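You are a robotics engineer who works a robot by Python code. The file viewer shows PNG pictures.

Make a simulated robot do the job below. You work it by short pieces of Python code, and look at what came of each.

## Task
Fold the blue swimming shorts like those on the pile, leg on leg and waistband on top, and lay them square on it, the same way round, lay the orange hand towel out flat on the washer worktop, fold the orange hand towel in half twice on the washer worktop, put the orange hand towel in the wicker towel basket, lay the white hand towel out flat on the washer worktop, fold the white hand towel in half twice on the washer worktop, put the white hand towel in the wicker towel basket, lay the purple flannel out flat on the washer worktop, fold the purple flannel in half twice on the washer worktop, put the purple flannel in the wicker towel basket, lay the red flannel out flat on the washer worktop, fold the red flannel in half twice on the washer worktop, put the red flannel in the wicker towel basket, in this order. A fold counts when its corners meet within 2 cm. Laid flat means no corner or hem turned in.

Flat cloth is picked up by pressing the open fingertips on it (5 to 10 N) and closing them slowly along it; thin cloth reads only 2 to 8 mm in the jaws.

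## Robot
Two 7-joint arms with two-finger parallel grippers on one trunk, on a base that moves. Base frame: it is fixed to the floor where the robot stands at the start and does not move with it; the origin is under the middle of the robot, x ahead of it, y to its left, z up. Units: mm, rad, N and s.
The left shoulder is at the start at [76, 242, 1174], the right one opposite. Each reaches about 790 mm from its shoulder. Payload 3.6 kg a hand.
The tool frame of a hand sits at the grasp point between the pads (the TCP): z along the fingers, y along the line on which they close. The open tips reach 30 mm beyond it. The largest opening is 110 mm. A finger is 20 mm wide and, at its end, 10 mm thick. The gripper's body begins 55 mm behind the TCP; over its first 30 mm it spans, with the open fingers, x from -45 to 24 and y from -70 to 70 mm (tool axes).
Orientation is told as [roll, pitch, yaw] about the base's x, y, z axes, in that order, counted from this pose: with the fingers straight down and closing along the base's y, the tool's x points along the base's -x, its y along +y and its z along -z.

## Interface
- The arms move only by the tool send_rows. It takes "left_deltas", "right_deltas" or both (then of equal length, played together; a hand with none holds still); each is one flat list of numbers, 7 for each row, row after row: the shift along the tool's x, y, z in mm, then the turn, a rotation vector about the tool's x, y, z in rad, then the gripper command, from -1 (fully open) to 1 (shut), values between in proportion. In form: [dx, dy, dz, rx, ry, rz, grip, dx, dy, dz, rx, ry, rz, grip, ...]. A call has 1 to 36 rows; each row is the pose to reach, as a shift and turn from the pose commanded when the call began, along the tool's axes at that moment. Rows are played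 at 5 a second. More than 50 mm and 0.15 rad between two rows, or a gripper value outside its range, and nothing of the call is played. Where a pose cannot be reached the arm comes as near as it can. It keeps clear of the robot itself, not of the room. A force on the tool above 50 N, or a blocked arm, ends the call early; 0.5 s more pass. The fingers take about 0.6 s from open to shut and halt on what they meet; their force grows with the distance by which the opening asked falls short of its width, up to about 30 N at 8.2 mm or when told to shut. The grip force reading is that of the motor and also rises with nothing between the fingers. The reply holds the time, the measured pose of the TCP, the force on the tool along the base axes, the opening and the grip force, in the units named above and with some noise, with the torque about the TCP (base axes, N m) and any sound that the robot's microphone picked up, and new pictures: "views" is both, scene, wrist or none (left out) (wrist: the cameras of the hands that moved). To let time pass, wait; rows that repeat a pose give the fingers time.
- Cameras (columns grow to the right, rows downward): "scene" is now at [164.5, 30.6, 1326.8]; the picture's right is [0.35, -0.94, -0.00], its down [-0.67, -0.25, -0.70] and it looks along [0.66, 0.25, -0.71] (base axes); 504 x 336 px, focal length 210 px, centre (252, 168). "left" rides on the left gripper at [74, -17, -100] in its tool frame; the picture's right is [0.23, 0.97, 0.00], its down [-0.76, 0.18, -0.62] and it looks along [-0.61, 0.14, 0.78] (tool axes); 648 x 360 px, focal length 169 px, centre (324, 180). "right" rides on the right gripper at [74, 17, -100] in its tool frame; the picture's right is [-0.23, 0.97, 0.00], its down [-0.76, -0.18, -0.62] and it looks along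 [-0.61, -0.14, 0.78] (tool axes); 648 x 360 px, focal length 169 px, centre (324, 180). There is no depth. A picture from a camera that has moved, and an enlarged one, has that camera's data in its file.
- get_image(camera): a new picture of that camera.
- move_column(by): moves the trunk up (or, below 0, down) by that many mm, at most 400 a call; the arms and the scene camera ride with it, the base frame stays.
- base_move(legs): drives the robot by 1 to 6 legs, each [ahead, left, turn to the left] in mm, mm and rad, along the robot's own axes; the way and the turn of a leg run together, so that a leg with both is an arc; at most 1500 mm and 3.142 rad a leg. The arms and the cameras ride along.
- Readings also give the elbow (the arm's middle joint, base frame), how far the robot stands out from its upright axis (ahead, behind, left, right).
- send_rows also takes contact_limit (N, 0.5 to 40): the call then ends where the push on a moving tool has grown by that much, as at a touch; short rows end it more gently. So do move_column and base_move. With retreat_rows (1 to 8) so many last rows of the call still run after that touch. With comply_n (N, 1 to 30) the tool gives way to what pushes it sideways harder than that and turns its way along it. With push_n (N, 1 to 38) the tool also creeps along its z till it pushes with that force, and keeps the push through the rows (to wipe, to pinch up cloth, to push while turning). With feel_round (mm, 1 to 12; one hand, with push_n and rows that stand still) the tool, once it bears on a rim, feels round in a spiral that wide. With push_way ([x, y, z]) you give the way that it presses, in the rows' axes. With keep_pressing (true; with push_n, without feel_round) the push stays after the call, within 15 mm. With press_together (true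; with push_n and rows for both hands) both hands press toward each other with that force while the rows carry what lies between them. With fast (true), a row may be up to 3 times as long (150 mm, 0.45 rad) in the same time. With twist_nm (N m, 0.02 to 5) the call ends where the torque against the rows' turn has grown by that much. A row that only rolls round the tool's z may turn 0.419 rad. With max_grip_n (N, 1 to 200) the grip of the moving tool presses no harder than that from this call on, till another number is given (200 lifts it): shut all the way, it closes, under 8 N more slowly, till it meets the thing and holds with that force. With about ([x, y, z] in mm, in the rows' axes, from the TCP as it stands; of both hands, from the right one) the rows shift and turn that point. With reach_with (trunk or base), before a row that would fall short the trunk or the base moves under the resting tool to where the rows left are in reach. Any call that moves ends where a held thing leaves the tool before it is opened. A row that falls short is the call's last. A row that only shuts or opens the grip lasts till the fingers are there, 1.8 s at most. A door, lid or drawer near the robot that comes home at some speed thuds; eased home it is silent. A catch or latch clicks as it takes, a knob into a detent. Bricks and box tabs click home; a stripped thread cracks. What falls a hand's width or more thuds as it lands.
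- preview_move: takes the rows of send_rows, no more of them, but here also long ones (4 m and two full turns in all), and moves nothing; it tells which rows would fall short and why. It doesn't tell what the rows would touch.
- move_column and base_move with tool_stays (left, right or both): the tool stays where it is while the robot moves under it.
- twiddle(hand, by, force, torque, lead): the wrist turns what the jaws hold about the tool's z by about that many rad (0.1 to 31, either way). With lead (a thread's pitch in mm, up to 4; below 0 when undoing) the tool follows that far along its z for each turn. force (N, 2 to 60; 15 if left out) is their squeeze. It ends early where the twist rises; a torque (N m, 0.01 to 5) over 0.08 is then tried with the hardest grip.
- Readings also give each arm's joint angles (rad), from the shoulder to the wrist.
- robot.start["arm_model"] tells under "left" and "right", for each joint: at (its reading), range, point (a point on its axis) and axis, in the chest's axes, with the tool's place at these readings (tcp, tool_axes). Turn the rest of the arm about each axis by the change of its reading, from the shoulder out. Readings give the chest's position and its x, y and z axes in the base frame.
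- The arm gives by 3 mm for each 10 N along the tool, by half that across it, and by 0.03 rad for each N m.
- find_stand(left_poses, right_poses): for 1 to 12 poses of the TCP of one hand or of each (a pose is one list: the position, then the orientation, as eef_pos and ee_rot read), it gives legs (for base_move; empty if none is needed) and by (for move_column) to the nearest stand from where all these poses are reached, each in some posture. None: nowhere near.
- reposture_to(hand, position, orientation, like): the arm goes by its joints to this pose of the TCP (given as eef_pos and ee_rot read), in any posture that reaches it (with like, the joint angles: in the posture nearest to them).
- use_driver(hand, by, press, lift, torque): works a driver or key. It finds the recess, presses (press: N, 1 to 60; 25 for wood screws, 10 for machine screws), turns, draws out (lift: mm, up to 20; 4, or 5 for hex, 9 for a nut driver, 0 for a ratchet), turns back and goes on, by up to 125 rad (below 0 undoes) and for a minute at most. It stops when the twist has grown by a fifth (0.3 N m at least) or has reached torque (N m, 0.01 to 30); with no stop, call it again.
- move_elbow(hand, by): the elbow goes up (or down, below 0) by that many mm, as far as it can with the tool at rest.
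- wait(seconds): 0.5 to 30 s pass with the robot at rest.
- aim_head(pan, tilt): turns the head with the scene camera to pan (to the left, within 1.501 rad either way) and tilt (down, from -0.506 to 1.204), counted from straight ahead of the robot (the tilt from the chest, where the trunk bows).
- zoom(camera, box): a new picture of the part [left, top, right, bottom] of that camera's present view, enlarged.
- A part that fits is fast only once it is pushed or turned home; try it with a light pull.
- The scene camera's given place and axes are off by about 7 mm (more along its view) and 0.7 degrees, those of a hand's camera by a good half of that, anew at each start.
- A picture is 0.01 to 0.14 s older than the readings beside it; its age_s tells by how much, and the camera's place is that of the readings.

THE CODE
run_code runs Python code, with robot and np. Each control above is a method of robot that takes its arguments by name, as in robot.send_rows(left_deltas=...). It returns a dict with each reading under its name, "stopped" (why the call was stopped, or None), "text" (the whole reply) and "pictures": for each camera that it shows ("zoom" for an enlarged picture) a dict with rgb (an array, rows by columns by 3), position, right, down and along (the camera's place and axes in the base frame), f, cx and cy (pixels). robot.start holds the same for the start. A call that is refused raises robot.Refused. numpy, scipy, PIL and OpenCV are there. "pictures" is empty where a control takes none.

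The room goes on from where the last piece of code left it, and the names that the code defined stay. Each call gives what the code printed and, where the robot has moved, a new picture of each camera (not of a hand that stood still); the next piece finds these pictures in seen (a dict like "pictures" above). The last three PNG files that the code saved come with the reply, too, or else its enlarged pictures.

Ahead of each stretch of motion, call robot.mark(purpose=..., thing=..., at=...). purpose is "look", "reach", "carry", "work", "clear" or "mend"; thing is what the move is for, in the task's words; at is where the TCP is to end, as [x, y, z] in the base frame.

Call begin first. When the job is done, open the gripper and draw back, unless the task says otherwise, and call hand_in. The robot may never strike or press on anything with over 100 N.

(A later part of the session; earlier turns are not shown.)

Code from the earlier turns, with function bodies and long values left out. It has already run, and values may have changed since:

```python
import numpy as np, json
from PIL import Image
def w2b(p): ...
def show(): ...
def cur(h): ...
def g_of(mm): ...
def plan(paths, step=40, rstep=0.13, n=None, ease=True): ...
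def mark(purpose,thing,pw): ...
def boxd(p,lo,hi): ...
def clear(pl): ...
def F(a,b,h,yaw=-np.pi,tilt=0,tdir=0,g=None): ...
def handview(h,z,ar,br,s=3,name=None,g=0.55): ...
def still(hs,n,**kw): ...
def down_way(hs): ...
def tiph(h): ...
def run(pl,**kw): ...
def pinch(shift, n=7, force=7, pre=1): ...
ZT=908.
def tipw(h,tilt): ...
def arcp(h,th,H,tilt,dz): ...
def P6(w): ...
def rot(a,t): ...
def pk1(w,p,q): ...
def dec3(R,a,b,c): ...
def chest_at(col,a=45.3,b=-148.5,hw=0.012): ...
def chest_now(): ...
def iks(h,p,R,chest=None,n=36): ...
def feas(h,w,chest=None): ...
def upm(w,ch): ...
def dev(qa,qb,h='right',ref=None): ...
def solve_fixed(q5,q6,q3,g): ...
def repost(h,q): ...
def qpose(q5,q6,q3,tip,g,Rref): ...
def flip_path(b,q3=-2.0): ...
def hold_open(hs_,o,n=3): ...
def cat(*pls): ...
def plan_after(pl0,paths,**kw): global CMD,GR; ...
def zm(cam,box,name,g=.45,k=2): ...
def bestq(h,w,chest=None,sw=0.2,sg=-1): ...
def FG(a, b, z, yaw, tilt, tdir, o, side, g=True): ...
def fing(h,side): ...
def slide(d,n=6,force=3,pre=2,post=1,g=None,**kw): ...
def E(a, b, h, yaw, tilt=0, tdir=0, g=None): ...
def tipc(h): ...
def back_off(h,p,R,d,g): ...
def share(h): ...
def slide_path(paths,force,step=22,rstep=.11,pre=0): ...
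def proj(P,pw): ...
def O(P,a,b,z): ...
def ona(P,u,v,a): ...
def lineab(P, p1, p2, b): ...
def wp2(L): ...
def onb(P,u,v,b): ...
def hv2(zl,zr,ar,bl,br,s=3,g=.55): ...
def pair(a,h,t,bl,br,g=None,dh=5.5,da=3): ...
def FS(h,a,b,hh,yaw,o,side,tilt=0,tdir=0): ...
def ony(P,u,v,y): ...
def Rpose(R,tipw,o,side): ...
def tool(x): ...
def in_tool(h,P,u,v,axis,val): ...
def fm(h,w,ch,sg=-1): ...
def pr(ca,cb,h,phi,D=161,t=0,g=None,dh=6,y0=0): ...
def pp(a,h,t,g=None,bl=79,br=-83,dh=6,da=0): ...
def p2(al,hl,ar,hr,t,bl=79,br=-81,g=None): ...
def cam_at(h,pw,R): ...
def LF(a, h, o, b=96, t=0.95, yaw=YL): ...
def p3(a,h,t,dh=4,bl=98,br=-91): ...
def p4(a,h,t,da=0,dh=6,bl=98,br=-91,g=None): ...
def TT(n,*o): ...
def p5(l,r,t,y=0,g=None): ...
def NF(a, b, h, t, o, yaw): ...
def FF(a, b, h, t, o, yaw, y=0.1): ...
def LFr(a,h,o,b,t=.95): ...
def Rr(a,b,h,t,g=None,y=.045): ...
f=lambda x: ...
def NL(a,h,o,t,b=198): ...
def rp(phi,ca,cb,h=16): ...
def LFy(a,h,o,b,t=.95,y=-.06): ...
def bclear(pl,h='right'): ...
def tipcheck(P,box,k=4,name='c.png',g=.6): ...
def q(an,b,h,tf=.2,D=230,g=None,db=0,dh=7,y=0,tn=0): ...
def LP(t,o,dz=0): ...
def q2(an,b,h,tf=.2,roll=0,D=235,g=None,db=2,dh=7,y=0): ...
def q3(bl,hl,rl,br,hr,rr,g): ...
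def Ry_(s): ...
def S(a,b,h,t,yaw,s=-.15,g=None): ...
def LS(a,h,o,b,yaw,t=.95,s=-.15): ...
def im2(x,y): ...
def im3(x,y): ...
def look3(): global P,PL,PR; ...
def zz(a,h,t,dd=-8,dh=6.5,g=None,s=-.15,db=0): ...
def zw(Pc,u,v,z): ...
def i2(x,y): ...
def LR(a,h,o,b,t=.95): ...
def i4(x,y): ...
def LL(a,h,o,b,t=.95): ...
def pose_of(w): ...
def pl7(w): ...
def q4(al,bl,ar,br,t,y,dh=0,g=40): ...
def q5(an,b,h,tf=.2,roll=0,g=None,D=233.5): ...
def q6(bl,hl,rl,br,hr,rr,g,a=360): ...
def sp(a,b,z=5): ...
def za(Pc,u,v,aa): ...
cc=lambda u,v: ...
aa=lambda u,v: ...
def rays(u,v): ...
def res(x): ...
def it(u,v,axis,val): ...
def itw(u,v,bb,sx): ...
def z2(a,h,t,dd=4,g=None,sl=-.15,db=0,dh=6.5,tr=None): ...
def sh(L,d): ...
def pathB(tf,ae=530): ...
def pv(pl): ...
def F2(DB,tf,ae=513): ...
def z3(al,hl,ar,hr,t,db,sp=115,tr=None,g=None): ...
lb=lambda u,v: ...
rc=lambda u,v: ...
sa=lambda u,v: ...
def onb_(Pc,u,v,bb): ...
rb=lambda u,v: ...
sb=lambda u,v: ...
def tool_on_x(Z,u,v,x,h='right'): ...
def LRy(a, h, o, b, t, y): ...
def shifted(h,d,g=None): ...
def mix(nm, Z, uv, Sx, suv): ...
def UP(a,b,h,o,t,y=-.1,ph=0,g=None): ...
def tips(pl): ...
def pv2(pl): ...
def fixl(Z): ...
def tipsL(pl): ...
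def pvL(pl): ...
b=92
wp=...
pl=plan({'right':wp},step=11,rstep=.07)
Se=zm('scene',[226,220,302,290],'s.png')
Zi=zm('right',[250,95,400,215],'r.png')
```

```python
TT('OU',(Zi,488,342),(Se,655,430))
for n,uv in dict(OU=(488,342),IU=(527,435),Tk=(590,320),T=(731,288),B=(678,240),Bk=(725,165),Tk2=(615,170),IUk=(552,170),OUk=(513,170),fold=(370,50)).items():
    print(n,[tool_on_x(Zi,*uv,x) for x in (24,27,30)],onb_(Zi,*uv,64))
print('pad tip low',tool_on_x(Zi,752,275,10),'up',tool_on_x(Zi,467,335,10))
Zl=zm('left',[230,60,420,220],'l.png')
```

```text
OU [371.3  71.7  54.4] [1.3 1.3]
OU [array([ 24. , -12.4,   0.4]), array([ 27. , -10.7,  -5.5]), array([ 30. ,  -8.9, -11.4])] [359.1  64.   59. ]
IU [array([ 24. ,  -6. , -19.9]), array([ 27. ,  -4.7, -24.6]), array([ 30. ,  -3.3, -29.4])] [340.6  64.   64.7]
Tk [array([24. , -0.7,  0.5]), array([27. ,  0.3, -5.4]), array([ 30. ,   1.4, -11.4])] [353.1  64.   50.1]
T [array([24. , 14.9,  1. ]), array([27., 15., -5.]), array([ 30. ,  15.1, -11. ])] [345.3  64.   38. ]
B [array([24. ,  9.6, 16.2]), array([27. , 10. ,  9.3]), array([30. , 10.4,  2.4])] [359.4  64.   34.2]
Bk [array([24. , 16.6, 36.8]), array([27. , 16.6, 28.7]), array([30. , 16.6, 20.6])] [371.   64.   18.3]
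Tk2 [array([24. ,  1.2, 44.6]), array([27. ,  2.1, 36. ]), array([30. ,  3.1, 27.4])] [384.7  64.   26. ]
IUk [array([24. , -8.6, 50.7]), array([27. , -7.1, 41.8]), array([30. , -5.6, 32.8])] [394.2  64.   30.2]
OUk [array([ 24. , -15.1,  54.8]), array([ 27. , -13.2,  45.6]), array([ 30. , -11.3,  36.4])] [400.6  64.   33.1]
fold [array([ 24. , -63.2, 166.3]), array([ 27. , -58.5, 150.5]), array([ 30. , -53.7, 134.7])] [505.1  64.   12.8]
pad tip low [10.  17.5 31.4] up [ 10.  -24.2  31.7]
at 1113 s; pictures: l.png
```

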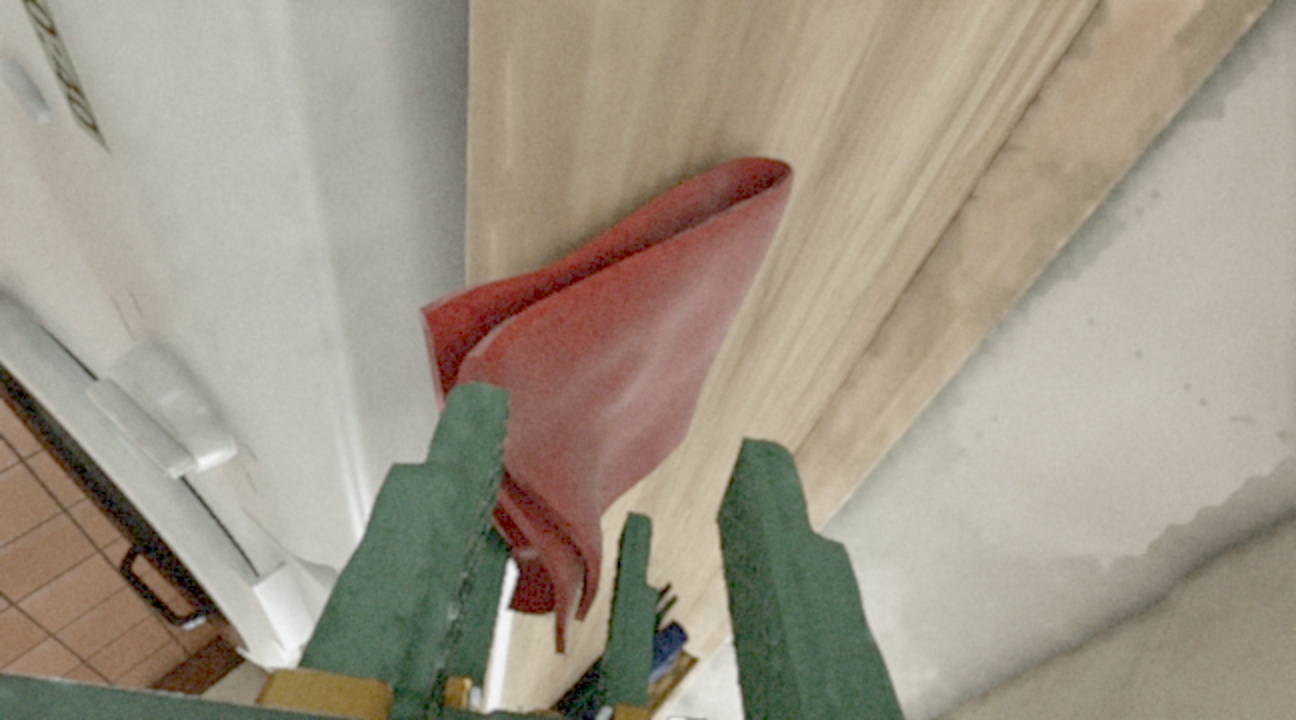

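```python
Zl=zm('left',[285,175,335,220],'l.png',g=.5,k=1.5)
print(Zl['rgb'].shape)
```

```text
(360, 648, 3)
at 1113 s; pictures: l.png
```

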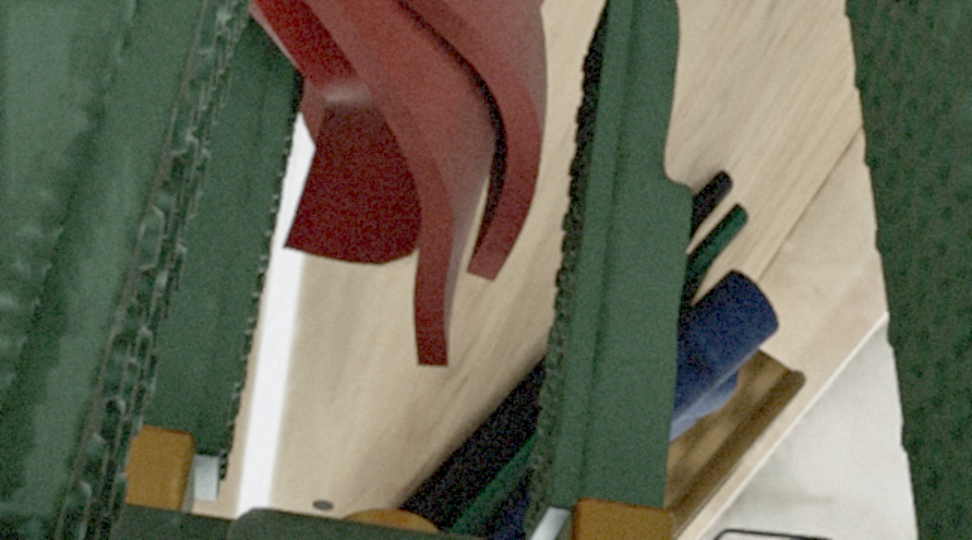

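```python
def totool(x,h='right'):
    p,R=cur(h);return (R.T@(w2b(np.array(x)+[0,0,ZT])-p)).round(1)
L=fixl(Zl)
for n,a_,b_ in [('OU',(488,342),(481,276)),('IU',(527,437),(432,364)),('T',(738,305),(287,246))]:
    x=TT(n,(Zi,*a_),(L,*b_));print(totool(x))
for n,uv in dict(T1=(315,150),T2=(303,100),T3=(345,95),IU1=(425,180),IU2=(385,100),OU1=(520,150),OU2=(500,70)).items():
    print(n,[totool(onb_(L,*uv,bb)) for bb in (82,92,102,112)])
Zi2=zm('right',[295,125,355,210],'r.png',g=.35,k=2)
```

```text
OU [362.2  66.1  55.2] [2.6 2.6]
[25.9 -8.7 -2.8]
IU [346.4  68.7  60. ] [2.7 2.7]
[ 23.2  -3.8 -18.5]
T [345.8  67.8  33. ] [3.4 3.4]
[24.2 18.8 -3.6]
T1 [array([10.1, 20.7,  5.7]), array([ 0. , 20.6,  1. ]), array([-10. ,  20.4,  -3.6]), array([-20.1,  20.1,  -8.2])]
T2 [array([10.1, 23.8, 12.9]), array([ 0.1, 23.6,  8.1]), array([-10. ,  23.2,   3.2]), array([-20. ,  22.9,  -1.7])]
T3 [array([10.1, 18.3, 15. ]), array([ 0.1, 18.1, 10. ]), array([-9.9, 17.9,  5. ]), array([-20. ,  17.9,   0.1])]
IU1 [array([10.1,  4.9,  4.3]), array([ 0. ,  5.3, -0.4]), array([-10. ,   5.6,  -4.9]), array([-20. ,   6. ,  -9.5])]
IU2 [array([10.1, 12.5, 15.4]), array([ 0.1, 12.6, 10.5]), array([-9.9, 12.7,  5.4]), array([-20. ,  12.8,   0.4])]
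OU1 [array([10.1, -7.7, 11.7]), array([ 0.1, -6.9,  6.8]), array([-9.9, -6.1,  2. ]), array([-20. ,  -5.1,  -2.9])]
OU2 [array([10.2, -3. , 23.9]), array([ 0.2, -2.3, 18.5]), array([-9.9, -1.7, 13.2]), array([-19.9,  -1. ,   7.9])]
at 1113 s; pictures: r.png
```

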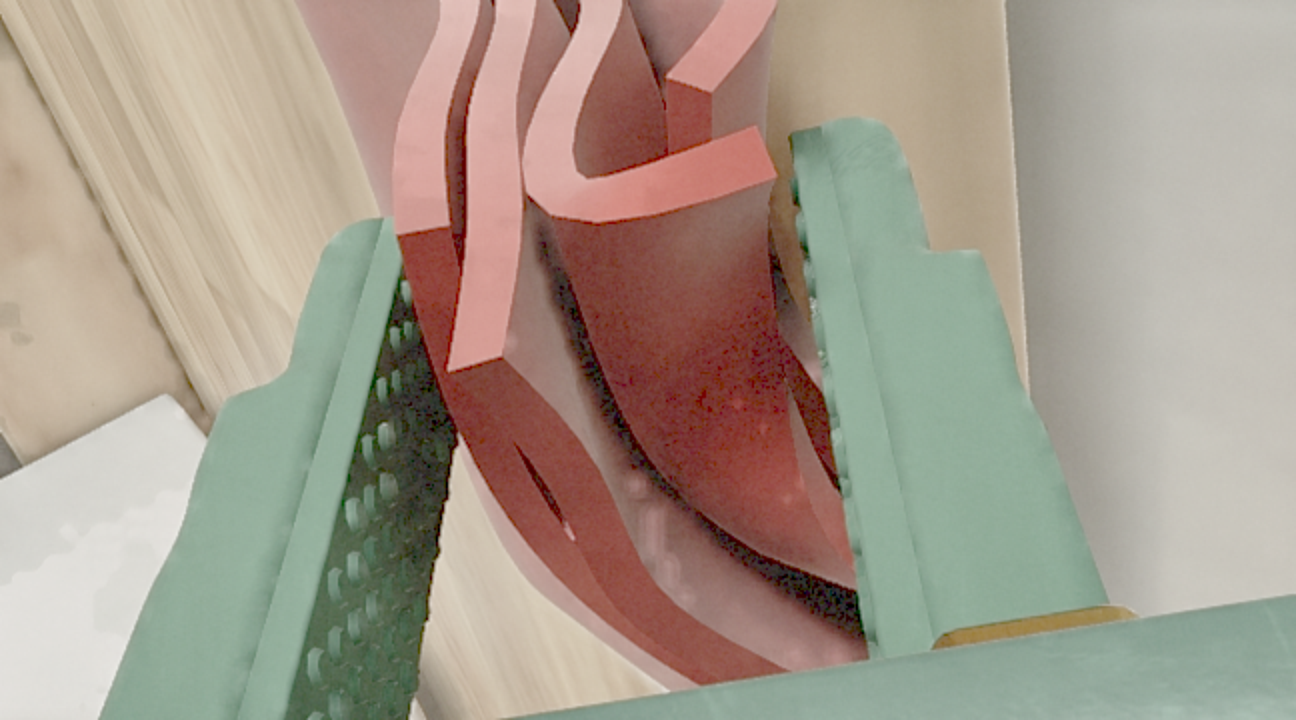

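```python
t=.97
wp=[LR(374-10*np.sin(t),14+10*np.cos(t),38,92,t)]
pl=plan({'right':wp},step=4,rstep=.07)
tips(pl)
if pv2(pl):
    mark('mend','red flannel',wp[-1]['p'])
    run(pl)
Zi=zm('right',[280,105,380,205],'r.png',g=.4,k=2)
Zl=zm('left',[285,175,335,220],'l.png',g=.5,k=1.5)
print(Zi['rgb'].shape)
```

```text
low [372.  92.  15.] up [394.  92.  47.] 38
low [369.  92.  17.] up [391.  92.  49.] 38
low [367.  92.  19.] up [388.  92.  50.] 38
low [366.  92.  20.] up [387.  92.  51.] 38
4 rows: every row is in reach | clearances {'hands': 70}
(360, 648, 3)
at 1115 s; pictures: scene, right, r.png, l.png
```

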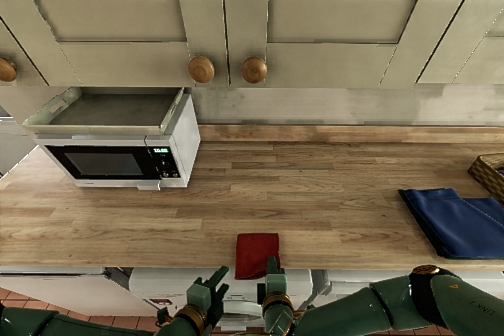

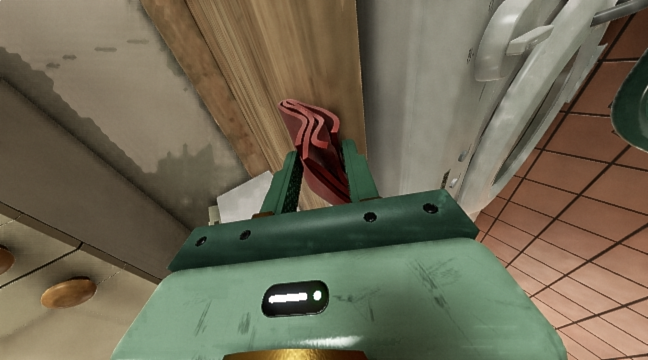

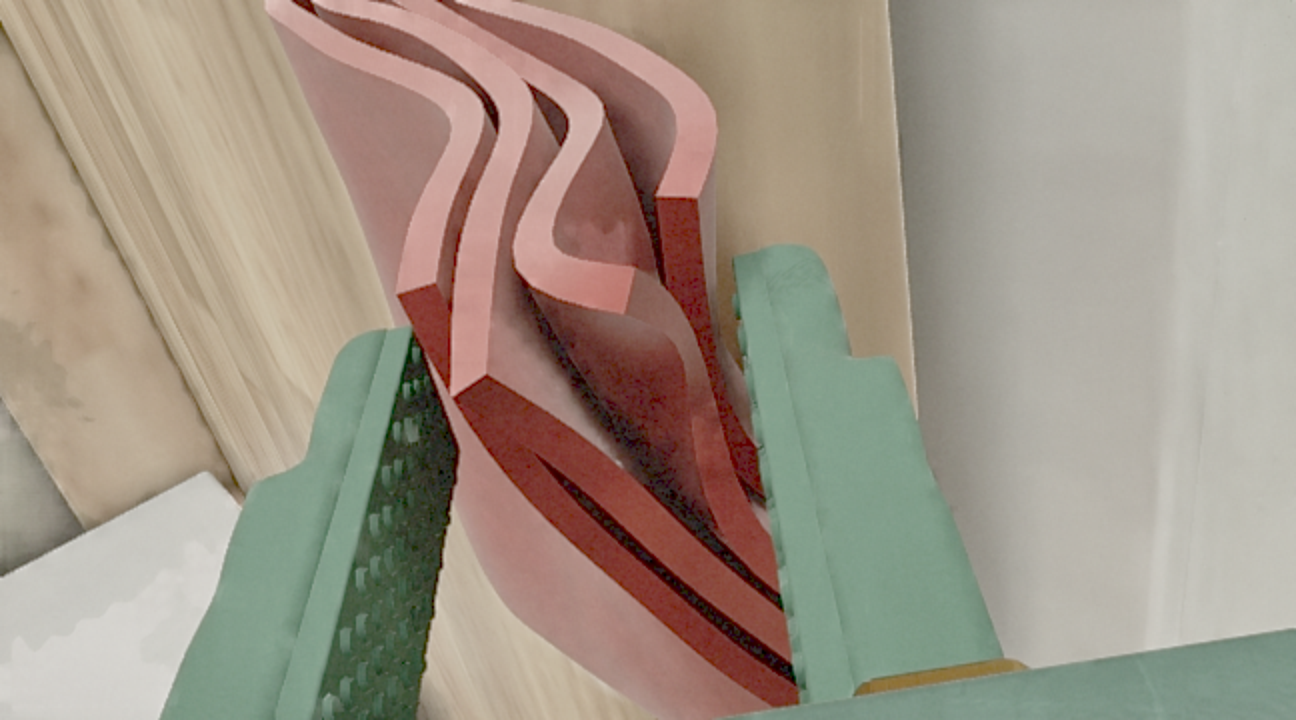

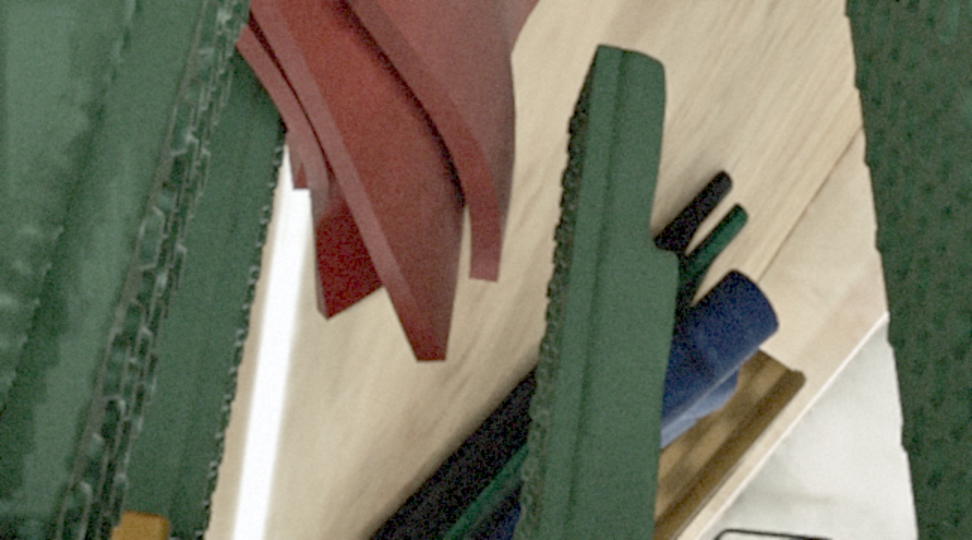

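```python
L=fixl(Zl)
for n,a_,b_ in [('OU',(417,290),(484,279)),('IU',(470,385),(430,360)),('T',(628,292),(323,312)),('B',(677,198),(305,189))]:
    x=TT(n,(Zi,*a_),(L,*b_));print(totool(x), [tool_on_x(Zi,*a_,xx) for xx in (22,25)])
print('Tknee',[tool_on_x(Zi,535,255,xx) for xx in (22,25)])
print('T edge',[tool_on_x(Zi,690,360,xx) for xx in (0,5,10)])
print('B edge',[tool_on_x(Zi,700,330,xx) for xx in (0,5,10)])
```

```text
OU [362.3  65.5  55.9] [2.8 2.8]
[ 26.2 -10.    7. ] [array([ 22. , -15.4,  15.8]), array([ 25. , -13.5,   9.2])]
IU [346.8  68.3  59.5] [2.9 2.9]
[23.3 -4.3 -7.7] [array([22. , -7.7, -6. ]), array([ 25. ,  -6.3, -11.3])]
T [342.7  65.8  43.7] [3.6 3.6]
[25.8 11.1 -2.2] [array([22. ,  6.8,  5.3]), array([25. ,  7.4, -0.7])]
B [354.6  66.4  28.6] [4. 4.]
[25.4 16.8 16.1] [array([22. , 12.5, 24.3]), array([25. , 12.7, 17.2])]
Tknee [array([22. , -2.8, 18. ]), array([25. , -1.7, 11.2])]
T edge [array([ 0. ,  9.9, 28.5]), array([ 5. , 10.4, 19.9]), array([10. , 10.8, 11.3])]
B edge [array([ 0. , 11.6, 35.1]), array([ 5. , 11.9, 26.1]), array([10. , 12.3, 17.1])]
at 1115 s; pictures: none, as the robot has not moved
```

```python
wp=[LR(367.5,16,39,92,1.05),LR(369,12,38,92,1.13)]
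pl=plan({'right':wp},step=4,rstep=.05)
tips(pl)
if pv2(pl):
    mark('reach','red flannel',wp[-1]['p'])
    run(pl)
Zi=zm('right',[280,105,380,205],'r.png',g=.4,k=2)
Zl=zm('left',[275,170,330,220],'l.png',g=.5,k=1.5)
```

```text
low [366.  92.  19.] up [387.  92.  51.] 38
low [367.  92.  17.] up [387.  92.  50.] 39
low [368.  92.  14.] up [386.  92.  49.] 39
low [369.  92.  13.] up [386.  92.  47.] 38
low [369.  92.  12.] up [385.  92.  46.] 38
5 rows: every row is in reach | clearances {'hands': 73}
at 1116 s; pictures: scene, right, r.png, l.png
```

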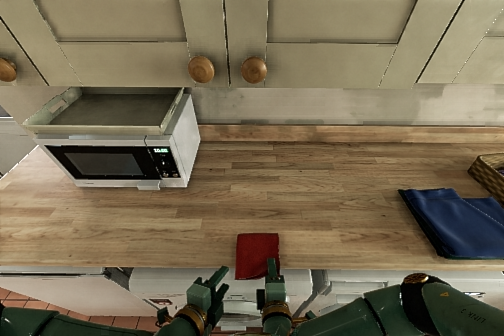

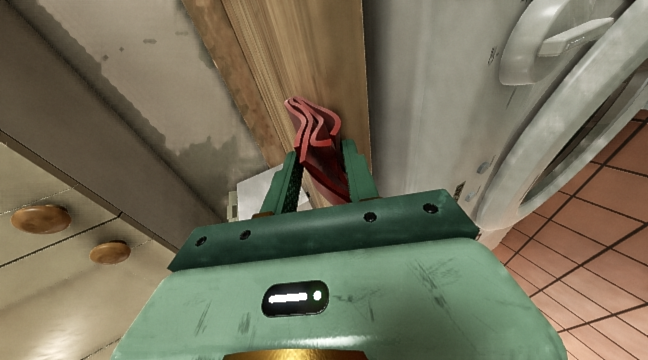

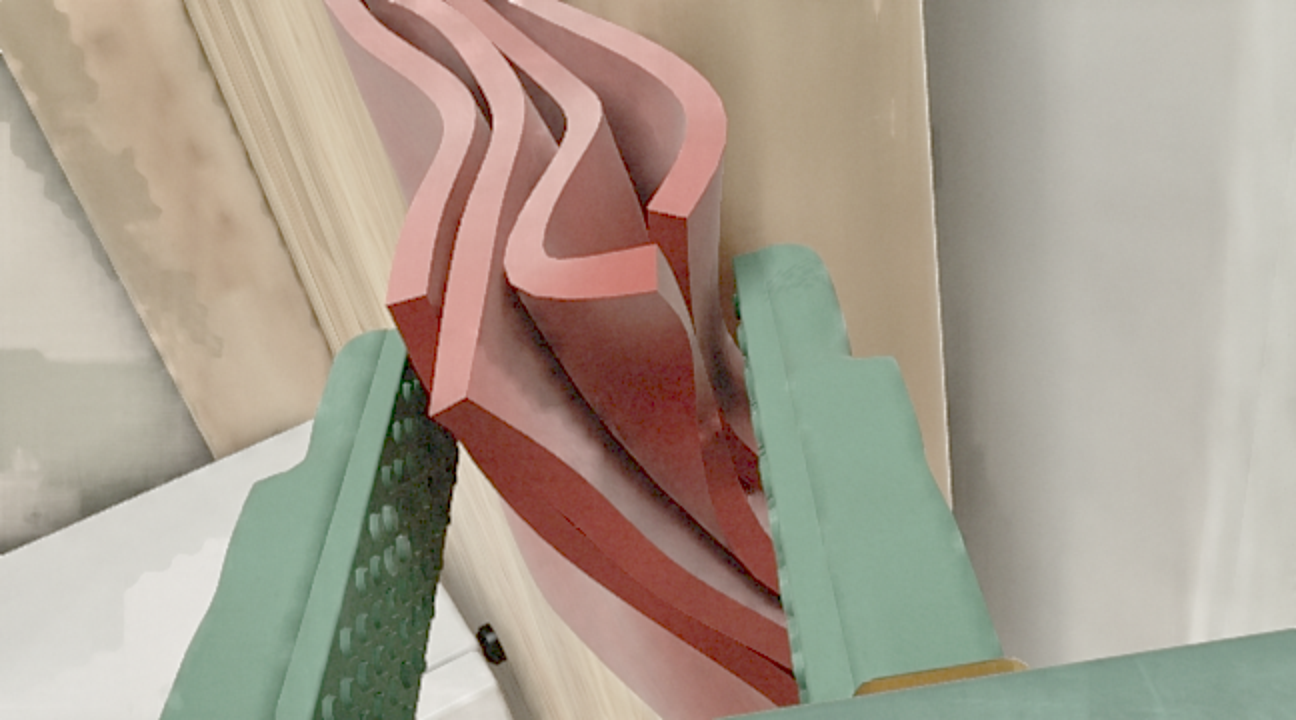

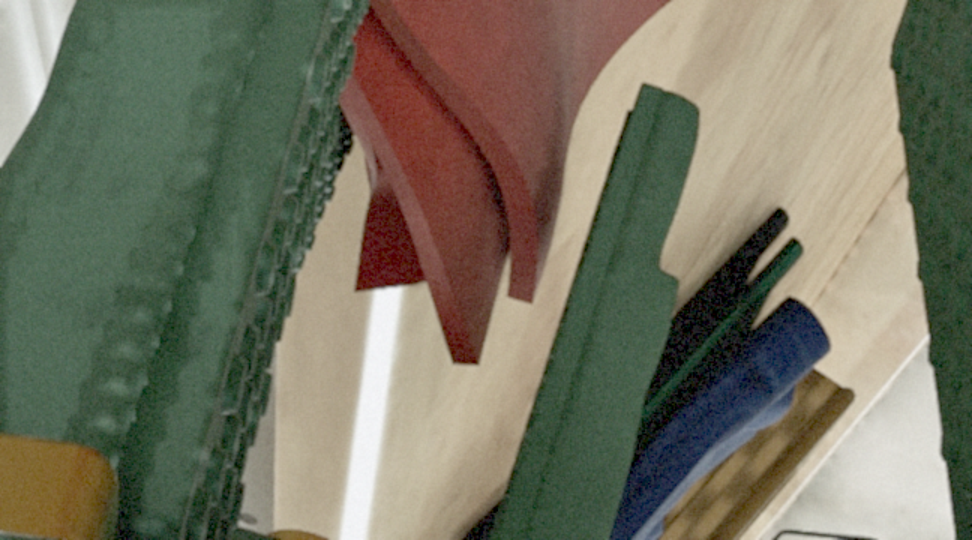

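```python
Zf=zm('right',[270,85,370,185],'r.png',g=.4,k=2)
L=fixl(Zl)
for n,a_,b_ in [('OU',(407,300),(521,300)),('IU',(448,407),(467,363)),('T',(657,290),(357,291))]:
    x=TT(n,(Zi,*a_),(L,*b_));print(totool(x), [tool_on_x(Zi,*a_,xx) for xx in (22,25)])
ed=dict(OU=[(407,300),(415,230),(440,170),(458,125),(440,85),(380,45),(345,0)],
IU=[(448,407),(462,300),(485,200),(507,125),(495,70),(455,25),(410,0)],
T=[(657,268),(590,278),(540,275),(523,250),(545,190),(580,120),(560,80),(500,35),(465,0)],
B=[(668,213),(695,160),(710,115),(690,75),(620,35),(540,0)])
for n,pts in ed.items():
    P=np.array([onb_(Zi,*p,66.) for p in pts]);l=np.linalg.norm(np.diff(P,axis=0),axis=1).sum()
    print(n,P[:,[0,2]].round().tolist(),'len',l.round(1),'flat-eq',(P[-1,0]-l).round(1))
print(fing('right',1)-[0,0,ZT])
```

```text
OU [357.3  65.7  49.8] [2.2 2.2]
[ 26.4 -10.7   3.8] [array([ 22. , -15.8,  13.2]), array([ 25. , -13.9,   6.7])]
IU [342.3  69.3  52.1] [2.4 2.4]
[ 22.7  -6.2 -10.7] [array([22. , -9. , -9.5]), array([ 25. ,  -7.6, -14.7])]
T [340.2  66.6  31.3] [3.1 3.1]
[25.5 13.4 -3.6] [array([22. ,  9.9,  3.9]), array([25. , 10.3, -2.1])]
OU [[359.0, 52.0], [374.0, 46.0], [387.0, 38.0], [399.0, 32.0], [416.0, 28.0], [446.0, 28.0], [481.0, 23.0]] len 127.9 flat-eq 353.4
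IU [[338.0, 55.0], [354.0, 48.0], [374.0, 38.0], [392.0, 28.0], [414.0, 21.0], [441.0, 17.0], [465.0, 16.0]] len 135.5 flat-eq 329.6
T [[345.0, 32.0], [348.0, 38.0], [353.0, 40.0], [359.0, 40.0], [370.0, 32.0], [385.0, 21.0], [400.0, 17.0], [428.0, 14.0], [453.0, 11.0]] len 118.5 flat-eq 334.2
B [[354.0, 26.0], [362.0, 19.0], [372.0, 12.0], [385.0, 7.0], [408.0, 5.0], [437.0, 4.0]] len 89.8 flat-eq 347.4
[368.   92.3  11.8]
at 1116 s; pictures: r.png
```

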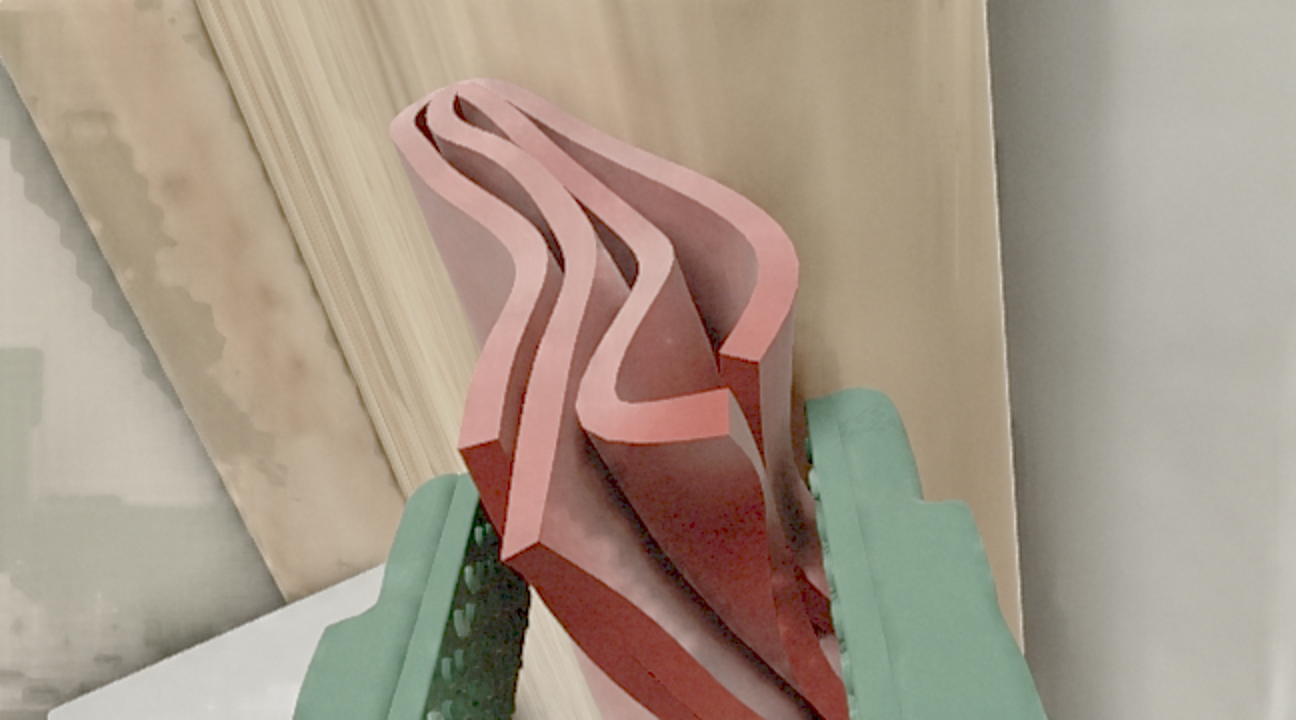

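```python
wp=[LR(362,13,38,92,1.13)]
pl=plan({'right':wp},step=4,rstep=.05)
if pv2(pl):
    mark('reach','red flannel',wp[-1]['p'])
    run(pl)
Zi=zm('right',[280,105,380,205],'r.png',g=.4,k=2)
Zl=zm('left',[275,170,330,220],'l.png',g=.5,k=1.5)
print(fing('right',1)-[0,0,ZT])
```

```text
4 rows: every row is in reach | clearances {'hands': 76}
[360.9  91.6  12.4]
at 1117 s; pictures: scene, right, r.png, l.png
```

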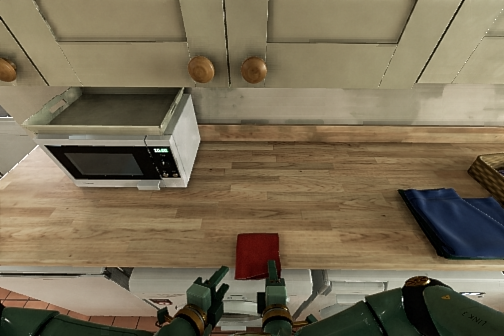

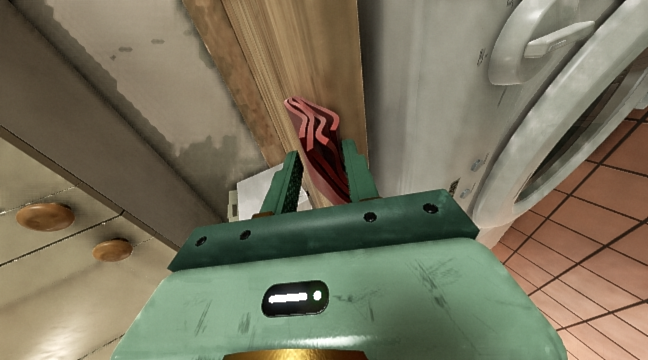

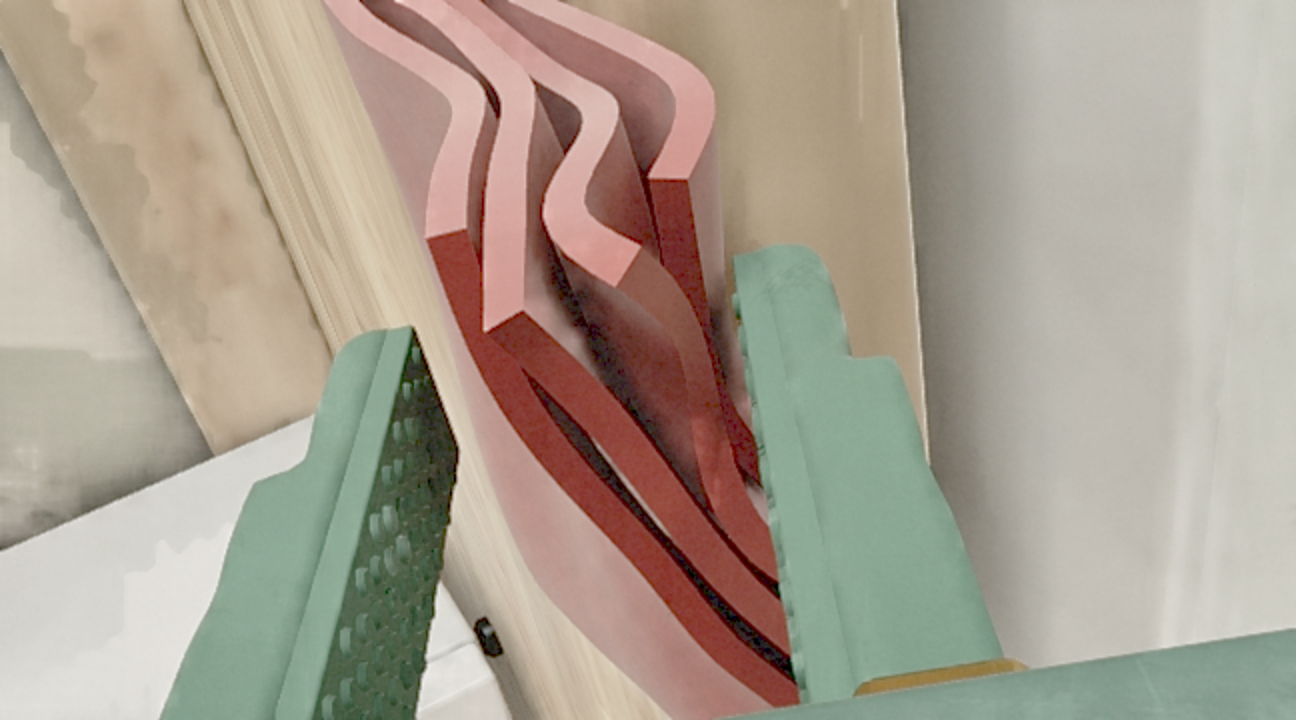

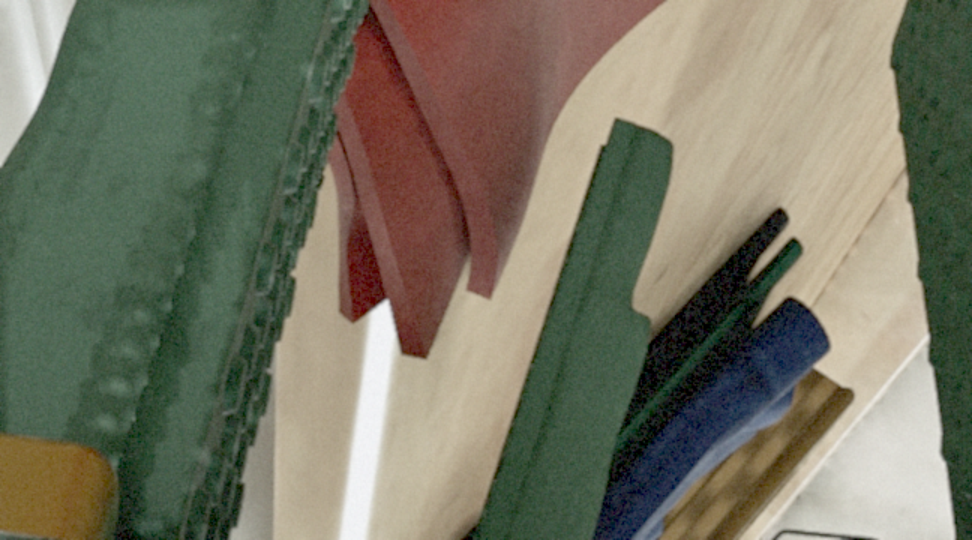

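```python
L=fixl(Zl)
for n,a_,b_ in [('OU',(446,235),(480,294)),('IU',(504,321),(414,356)),('T',(629,266),(346,319))]:
    x=TT(n,(Zi,*a_),(L,*b_));print(totool(x), [tool_on_x(Zi,*a_,xx) for xx in (22,25)])
print('B',[tool_on_x(Zi,668,179,xx) for xx in (22,25,26)])
```

```text
OU [354.6  62.6  44.2] [2.6 2.6]
[28.8 -6.9 10.3] [array([ 22. , -13.5,  27.1]), array([ 25. , -11.7,  19.8])]
IU [338.6  65.3  45. ] [2.8 2.8]
[26.  -0.7 -4.3] [array([22. , -5.3,  3.9]), array([25., -4., -2.])]
T [336.2  64.3  33.1] [3.2 3.2]
[27.1 11.1 -1.3] [array([22. ,  6.9,  9.8]), array([25. ,  7.5,  3.5])]
B [array([22. , 11.6, 28.7]), array([25. , 11.9, 21.4]), array([26. , 12. , 18.9])]
at 1117 s; pictures: none, as the robot has not moved
```

```python
wp=[LR(362,12,38,92,1.2),LR(362,11,35,92,1.27),LR(362,11,24,92,1.27),LR(362,11,15,92,1.27),LR(362,11,10,92,1.27)]
wp[-1]['g']=g_of(0)
pl=plan({'right':wp},step=3,rstep=.05)
pl['right']+=[pl['right'][-1]]*2
tips(pl)
if pv2(pl):
    mark('reach','red flannel',wp[-1]['p'])
    run(pl)
show()
Zi=zm('right',[280,105,380,205],'r.png',g=.4,k=2)
Zl=zm('left',[265,160,330,220],'l.png',g=.5,k=1.5)
Se=zm('scene',[226,220,302,290],'s.png')
```

```text
low [362.  92.  13.] up [377.  92.  48.] 38
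low [362.  92.  12.] up [376.  92.  47.] 38
low [362.  92.  11.] up [373.  92.  46.] 36
low [362.  92.  11.] up [372.  92.  42.] 33
low [362.  92.  11.] up [370.  92.  37.] 27
low [362.  92.  11.] up [368.  92.  31.] 21
low [362.  92.  11.] up [367.  92.  26.] 16
low [363.  92.  14.] up [365.  92.  20.] 6
low [363.  92.  16.] up [363.  92.  16.] 0
low [363.  92.  16.] up [363.  92.  16.] 0
low [363.  92.  16.] up [363.  92.  16.] 0
11 rows: every row is in reach | clearances {'hands': 77}
t 1119.4 stopped None base [4.69850e+01 1.49909e+02 1.00000e-03] chest [  56.  150. 1425.] pitch 0.018 travel [-539.0, 224.0]
left [308.3 233.3 985.6] z [ 0.75 -0.39 -0.53] y [0.58 0.   0.81] F [ 0.2 -0.2  0. ] open 42.8 gf 0.0 elb [ 185.  575. 1196.] q [0.497, 0.712, -1.827, 2.061, -0.389, -1.312, 0.7]
right [334.   91.6 932.9] z [ 0.95  0.   -0.3 ] y [-0.3   0.   -0.95] F [ 1.  -0.1  0.8] open 9.3 gf 25.8 elb [ 209. -146. 1146.] q [0.504, 0.26, -2.014, 1.508, -0.113, -2.042, 1.225]
at 1119 s; pictures: scene, right, r.png, l.png, s.png
```

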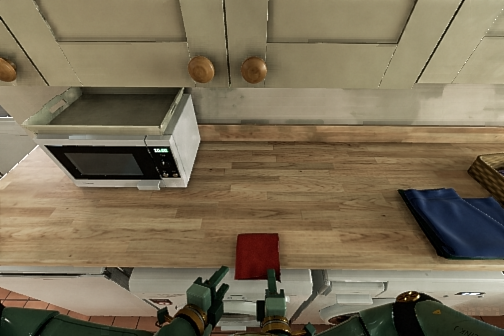

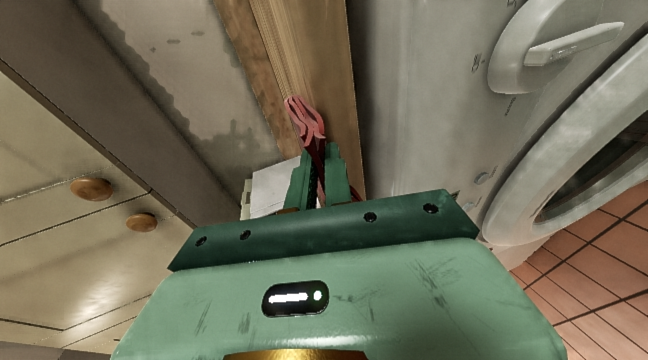

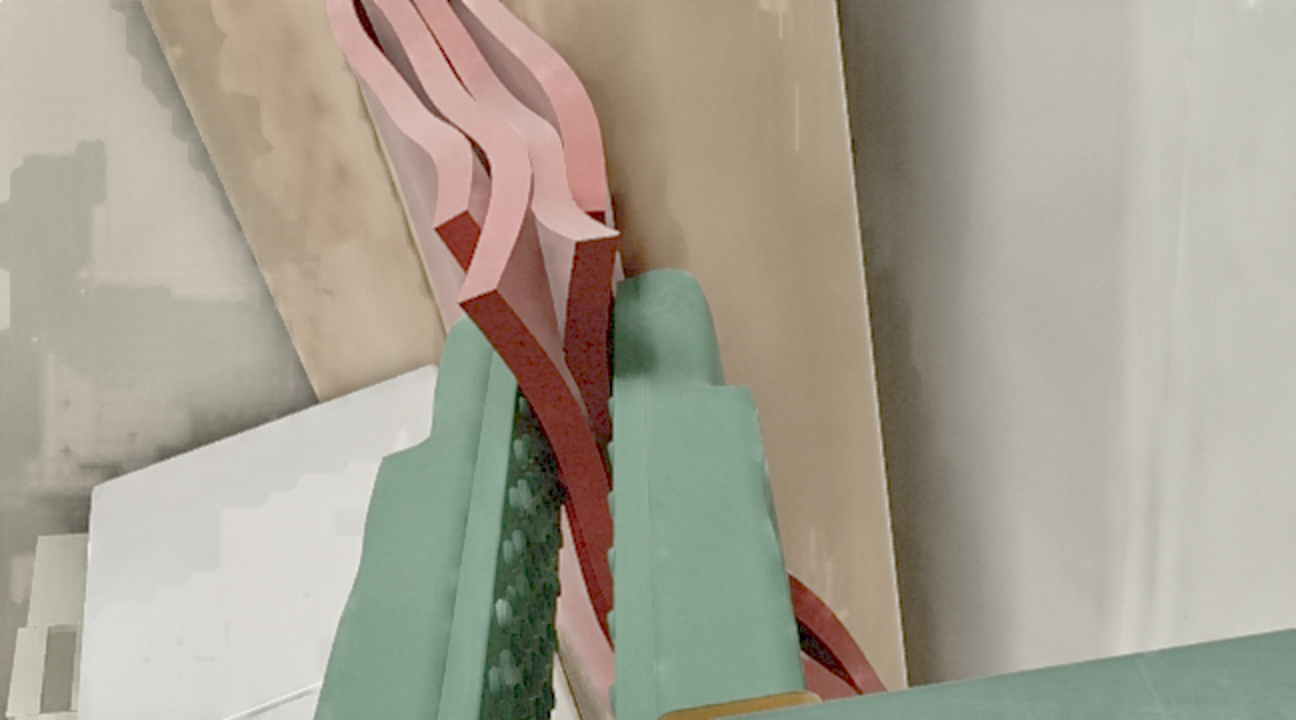

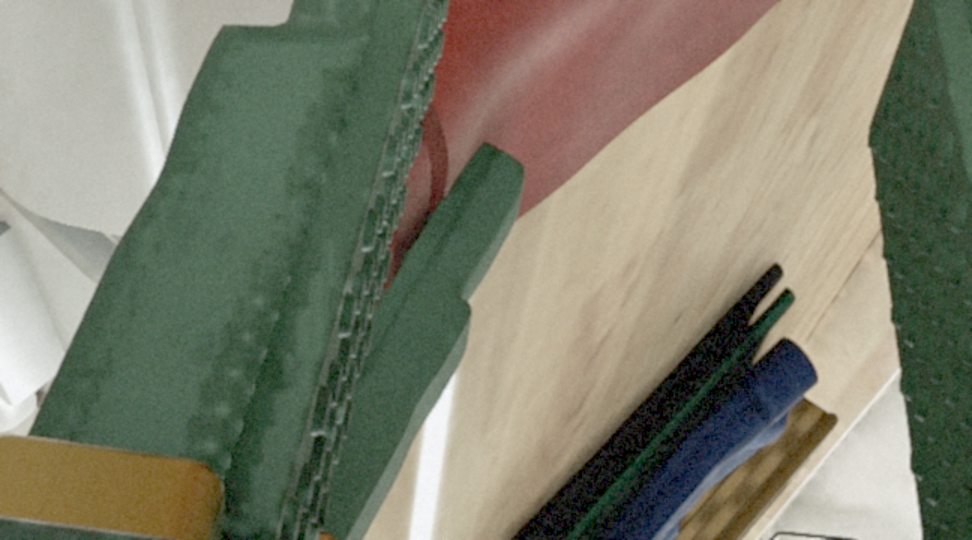

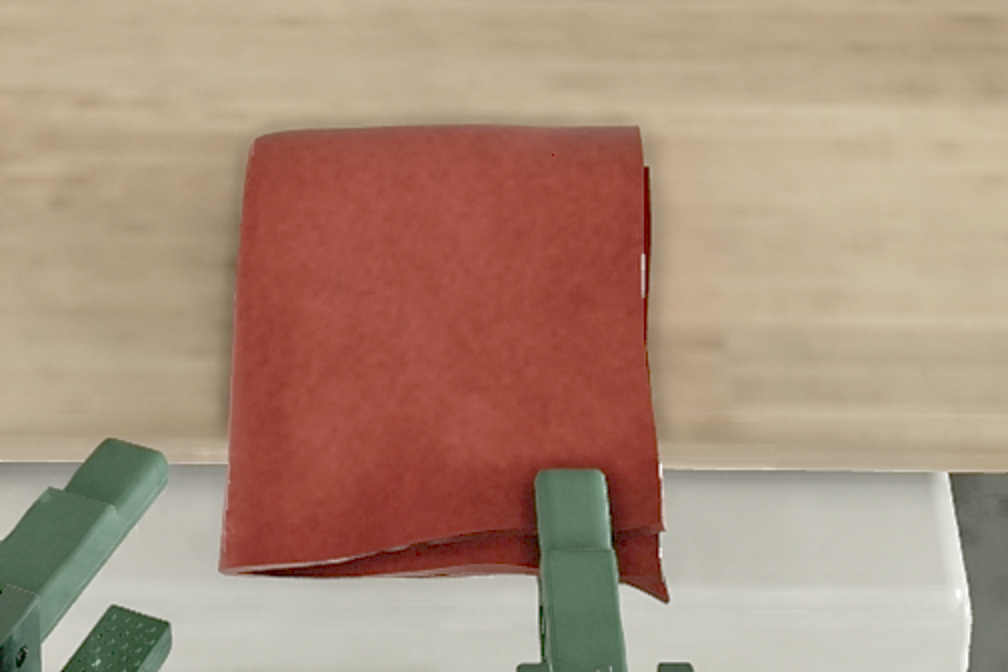

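```python
for n,a_,b_ in [('OU',(450,220),(664,531)),('IU',(478,297),(669,602))]:
    x=TT(n,(Zi,*a_),(Se,*b_));print(totool(x))
for n,a_ in dict(OU=(450,220),IU=(478,297),T=(597,237),B=(597,212)).items():
    print(n,[tool_on_x(Zi,*a_,xx) for xx in (24,26,28,30)])
for n,uv,hh in [('OU',(664,531),28),('IU',(669,602),32),('OUe',(610,528),22),('IUe',(622,580),22),('fing',(572,468),32)]:
    print(n,zw(Se,*uv,hh-4))
Zi2=zm('right',[300,120,345,165],'r.png',g=.4,k=2)
```

```text
OU [352.1  66.7  28.1] [2.9 2.9]
[25.  -8.6 16.1]
IU [332.9  66.9  29.3] [3.2 3.2]
[24.7 -3.9 -2.5]
OU [array([ 24. , -11.6,  25.9]), array([ 26. , -10.4,  20.9]), array([28. , -9.3, 15.9]), array([30. , -8.1, 10.9])]
IU [array([24. , -6.7,  5.9]), array([26. , -5.8,  1.7]), array([28. , -4.8, -2.5]), array([30. , -3.8, -6.7])]
T [array([24. ,  4.8, 13.4]), array([26. ,  5.3,  8.9]), array([28. ,  5.8,  4.4]), array([30. ,  6.3, -0.1])]
B [array([24. ,  4.8, 19.4]), array([26. ,  5.3, 14.7]), array([28. ,  5.8,  9.9]), array([30. ,  6.3,  5.2])]
OU [352.1  68.8  24. ]
IU [331.7  69.6  28. ]
OUe [354.7  84.3  18. ]
IUe [340.4  81.8  18. ]
fing [368.5  95.6  28. ]
at 1119 s; pictures: r.png
```

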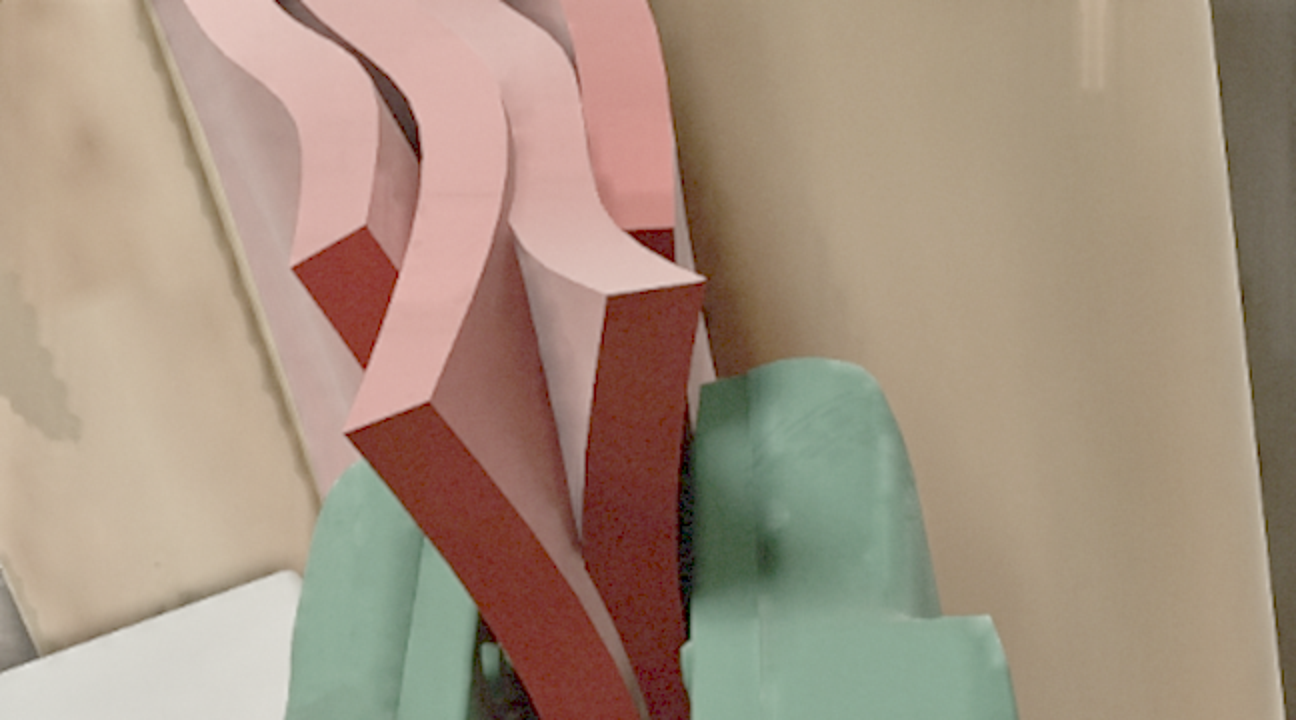

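```python
wp=[Rr(371,92,45,1.15,None,0),Rr(402,92,95,.95,None,0),Rr(455,92,140,.75,None,0),Rr(525,92,162,.62,None,0),Rr(562,92,158,.62,None,0)]
pl=plan({'right':wp},step=20,rstep=.08)
print(len(pl['right']))
if pv2(pl):
    mark('work','red flannel',wp[-1]['p'])
    run(pl)
show()
Se=zm('scene',[200,140,320,270],'s.png')
Zl=zm('left',[230,40,450,220],'l.png',g=.5,k=1.5)
Zi=zm('right',[250,60,400,205],'r.png',g=.4,k=2)
```

```text
16
16 rows: every row is in reach | clearances {'hands': 69}
t 1123.0 stopped None base [4.69850e+01 1.49909e+02 1.00000e-03] chest [  56.  150. 1426.] pitch 0.018 travel [-539.0, 224.0]
left [308.5 233.2 985.6] z [ 0.75 -0.39 -0.53] y [0.58 0.   0.81] F [ 0.4 -0.2  0.2] open 42.8 gf 0.1 elb [ 185.  574. 1196.] q [0.497, 0.712, -1.829, 2.058, -0.391, -1.311, 0.702]
right [ 544.8   92.7 1089. ] z [ 0.58  0.   -0.82] y [-0.82 -0.   -0.58] F [ 0.7 -0.   0.1] open 9.2 gf 25.3 elb [ 338. -180. 1277.] q [1.065, 0.379, -1.499, 1.695, 0.955, -1.632, 0.316]
at 1124 s; pictures: scene, right, s.png, l.png, r.png
```

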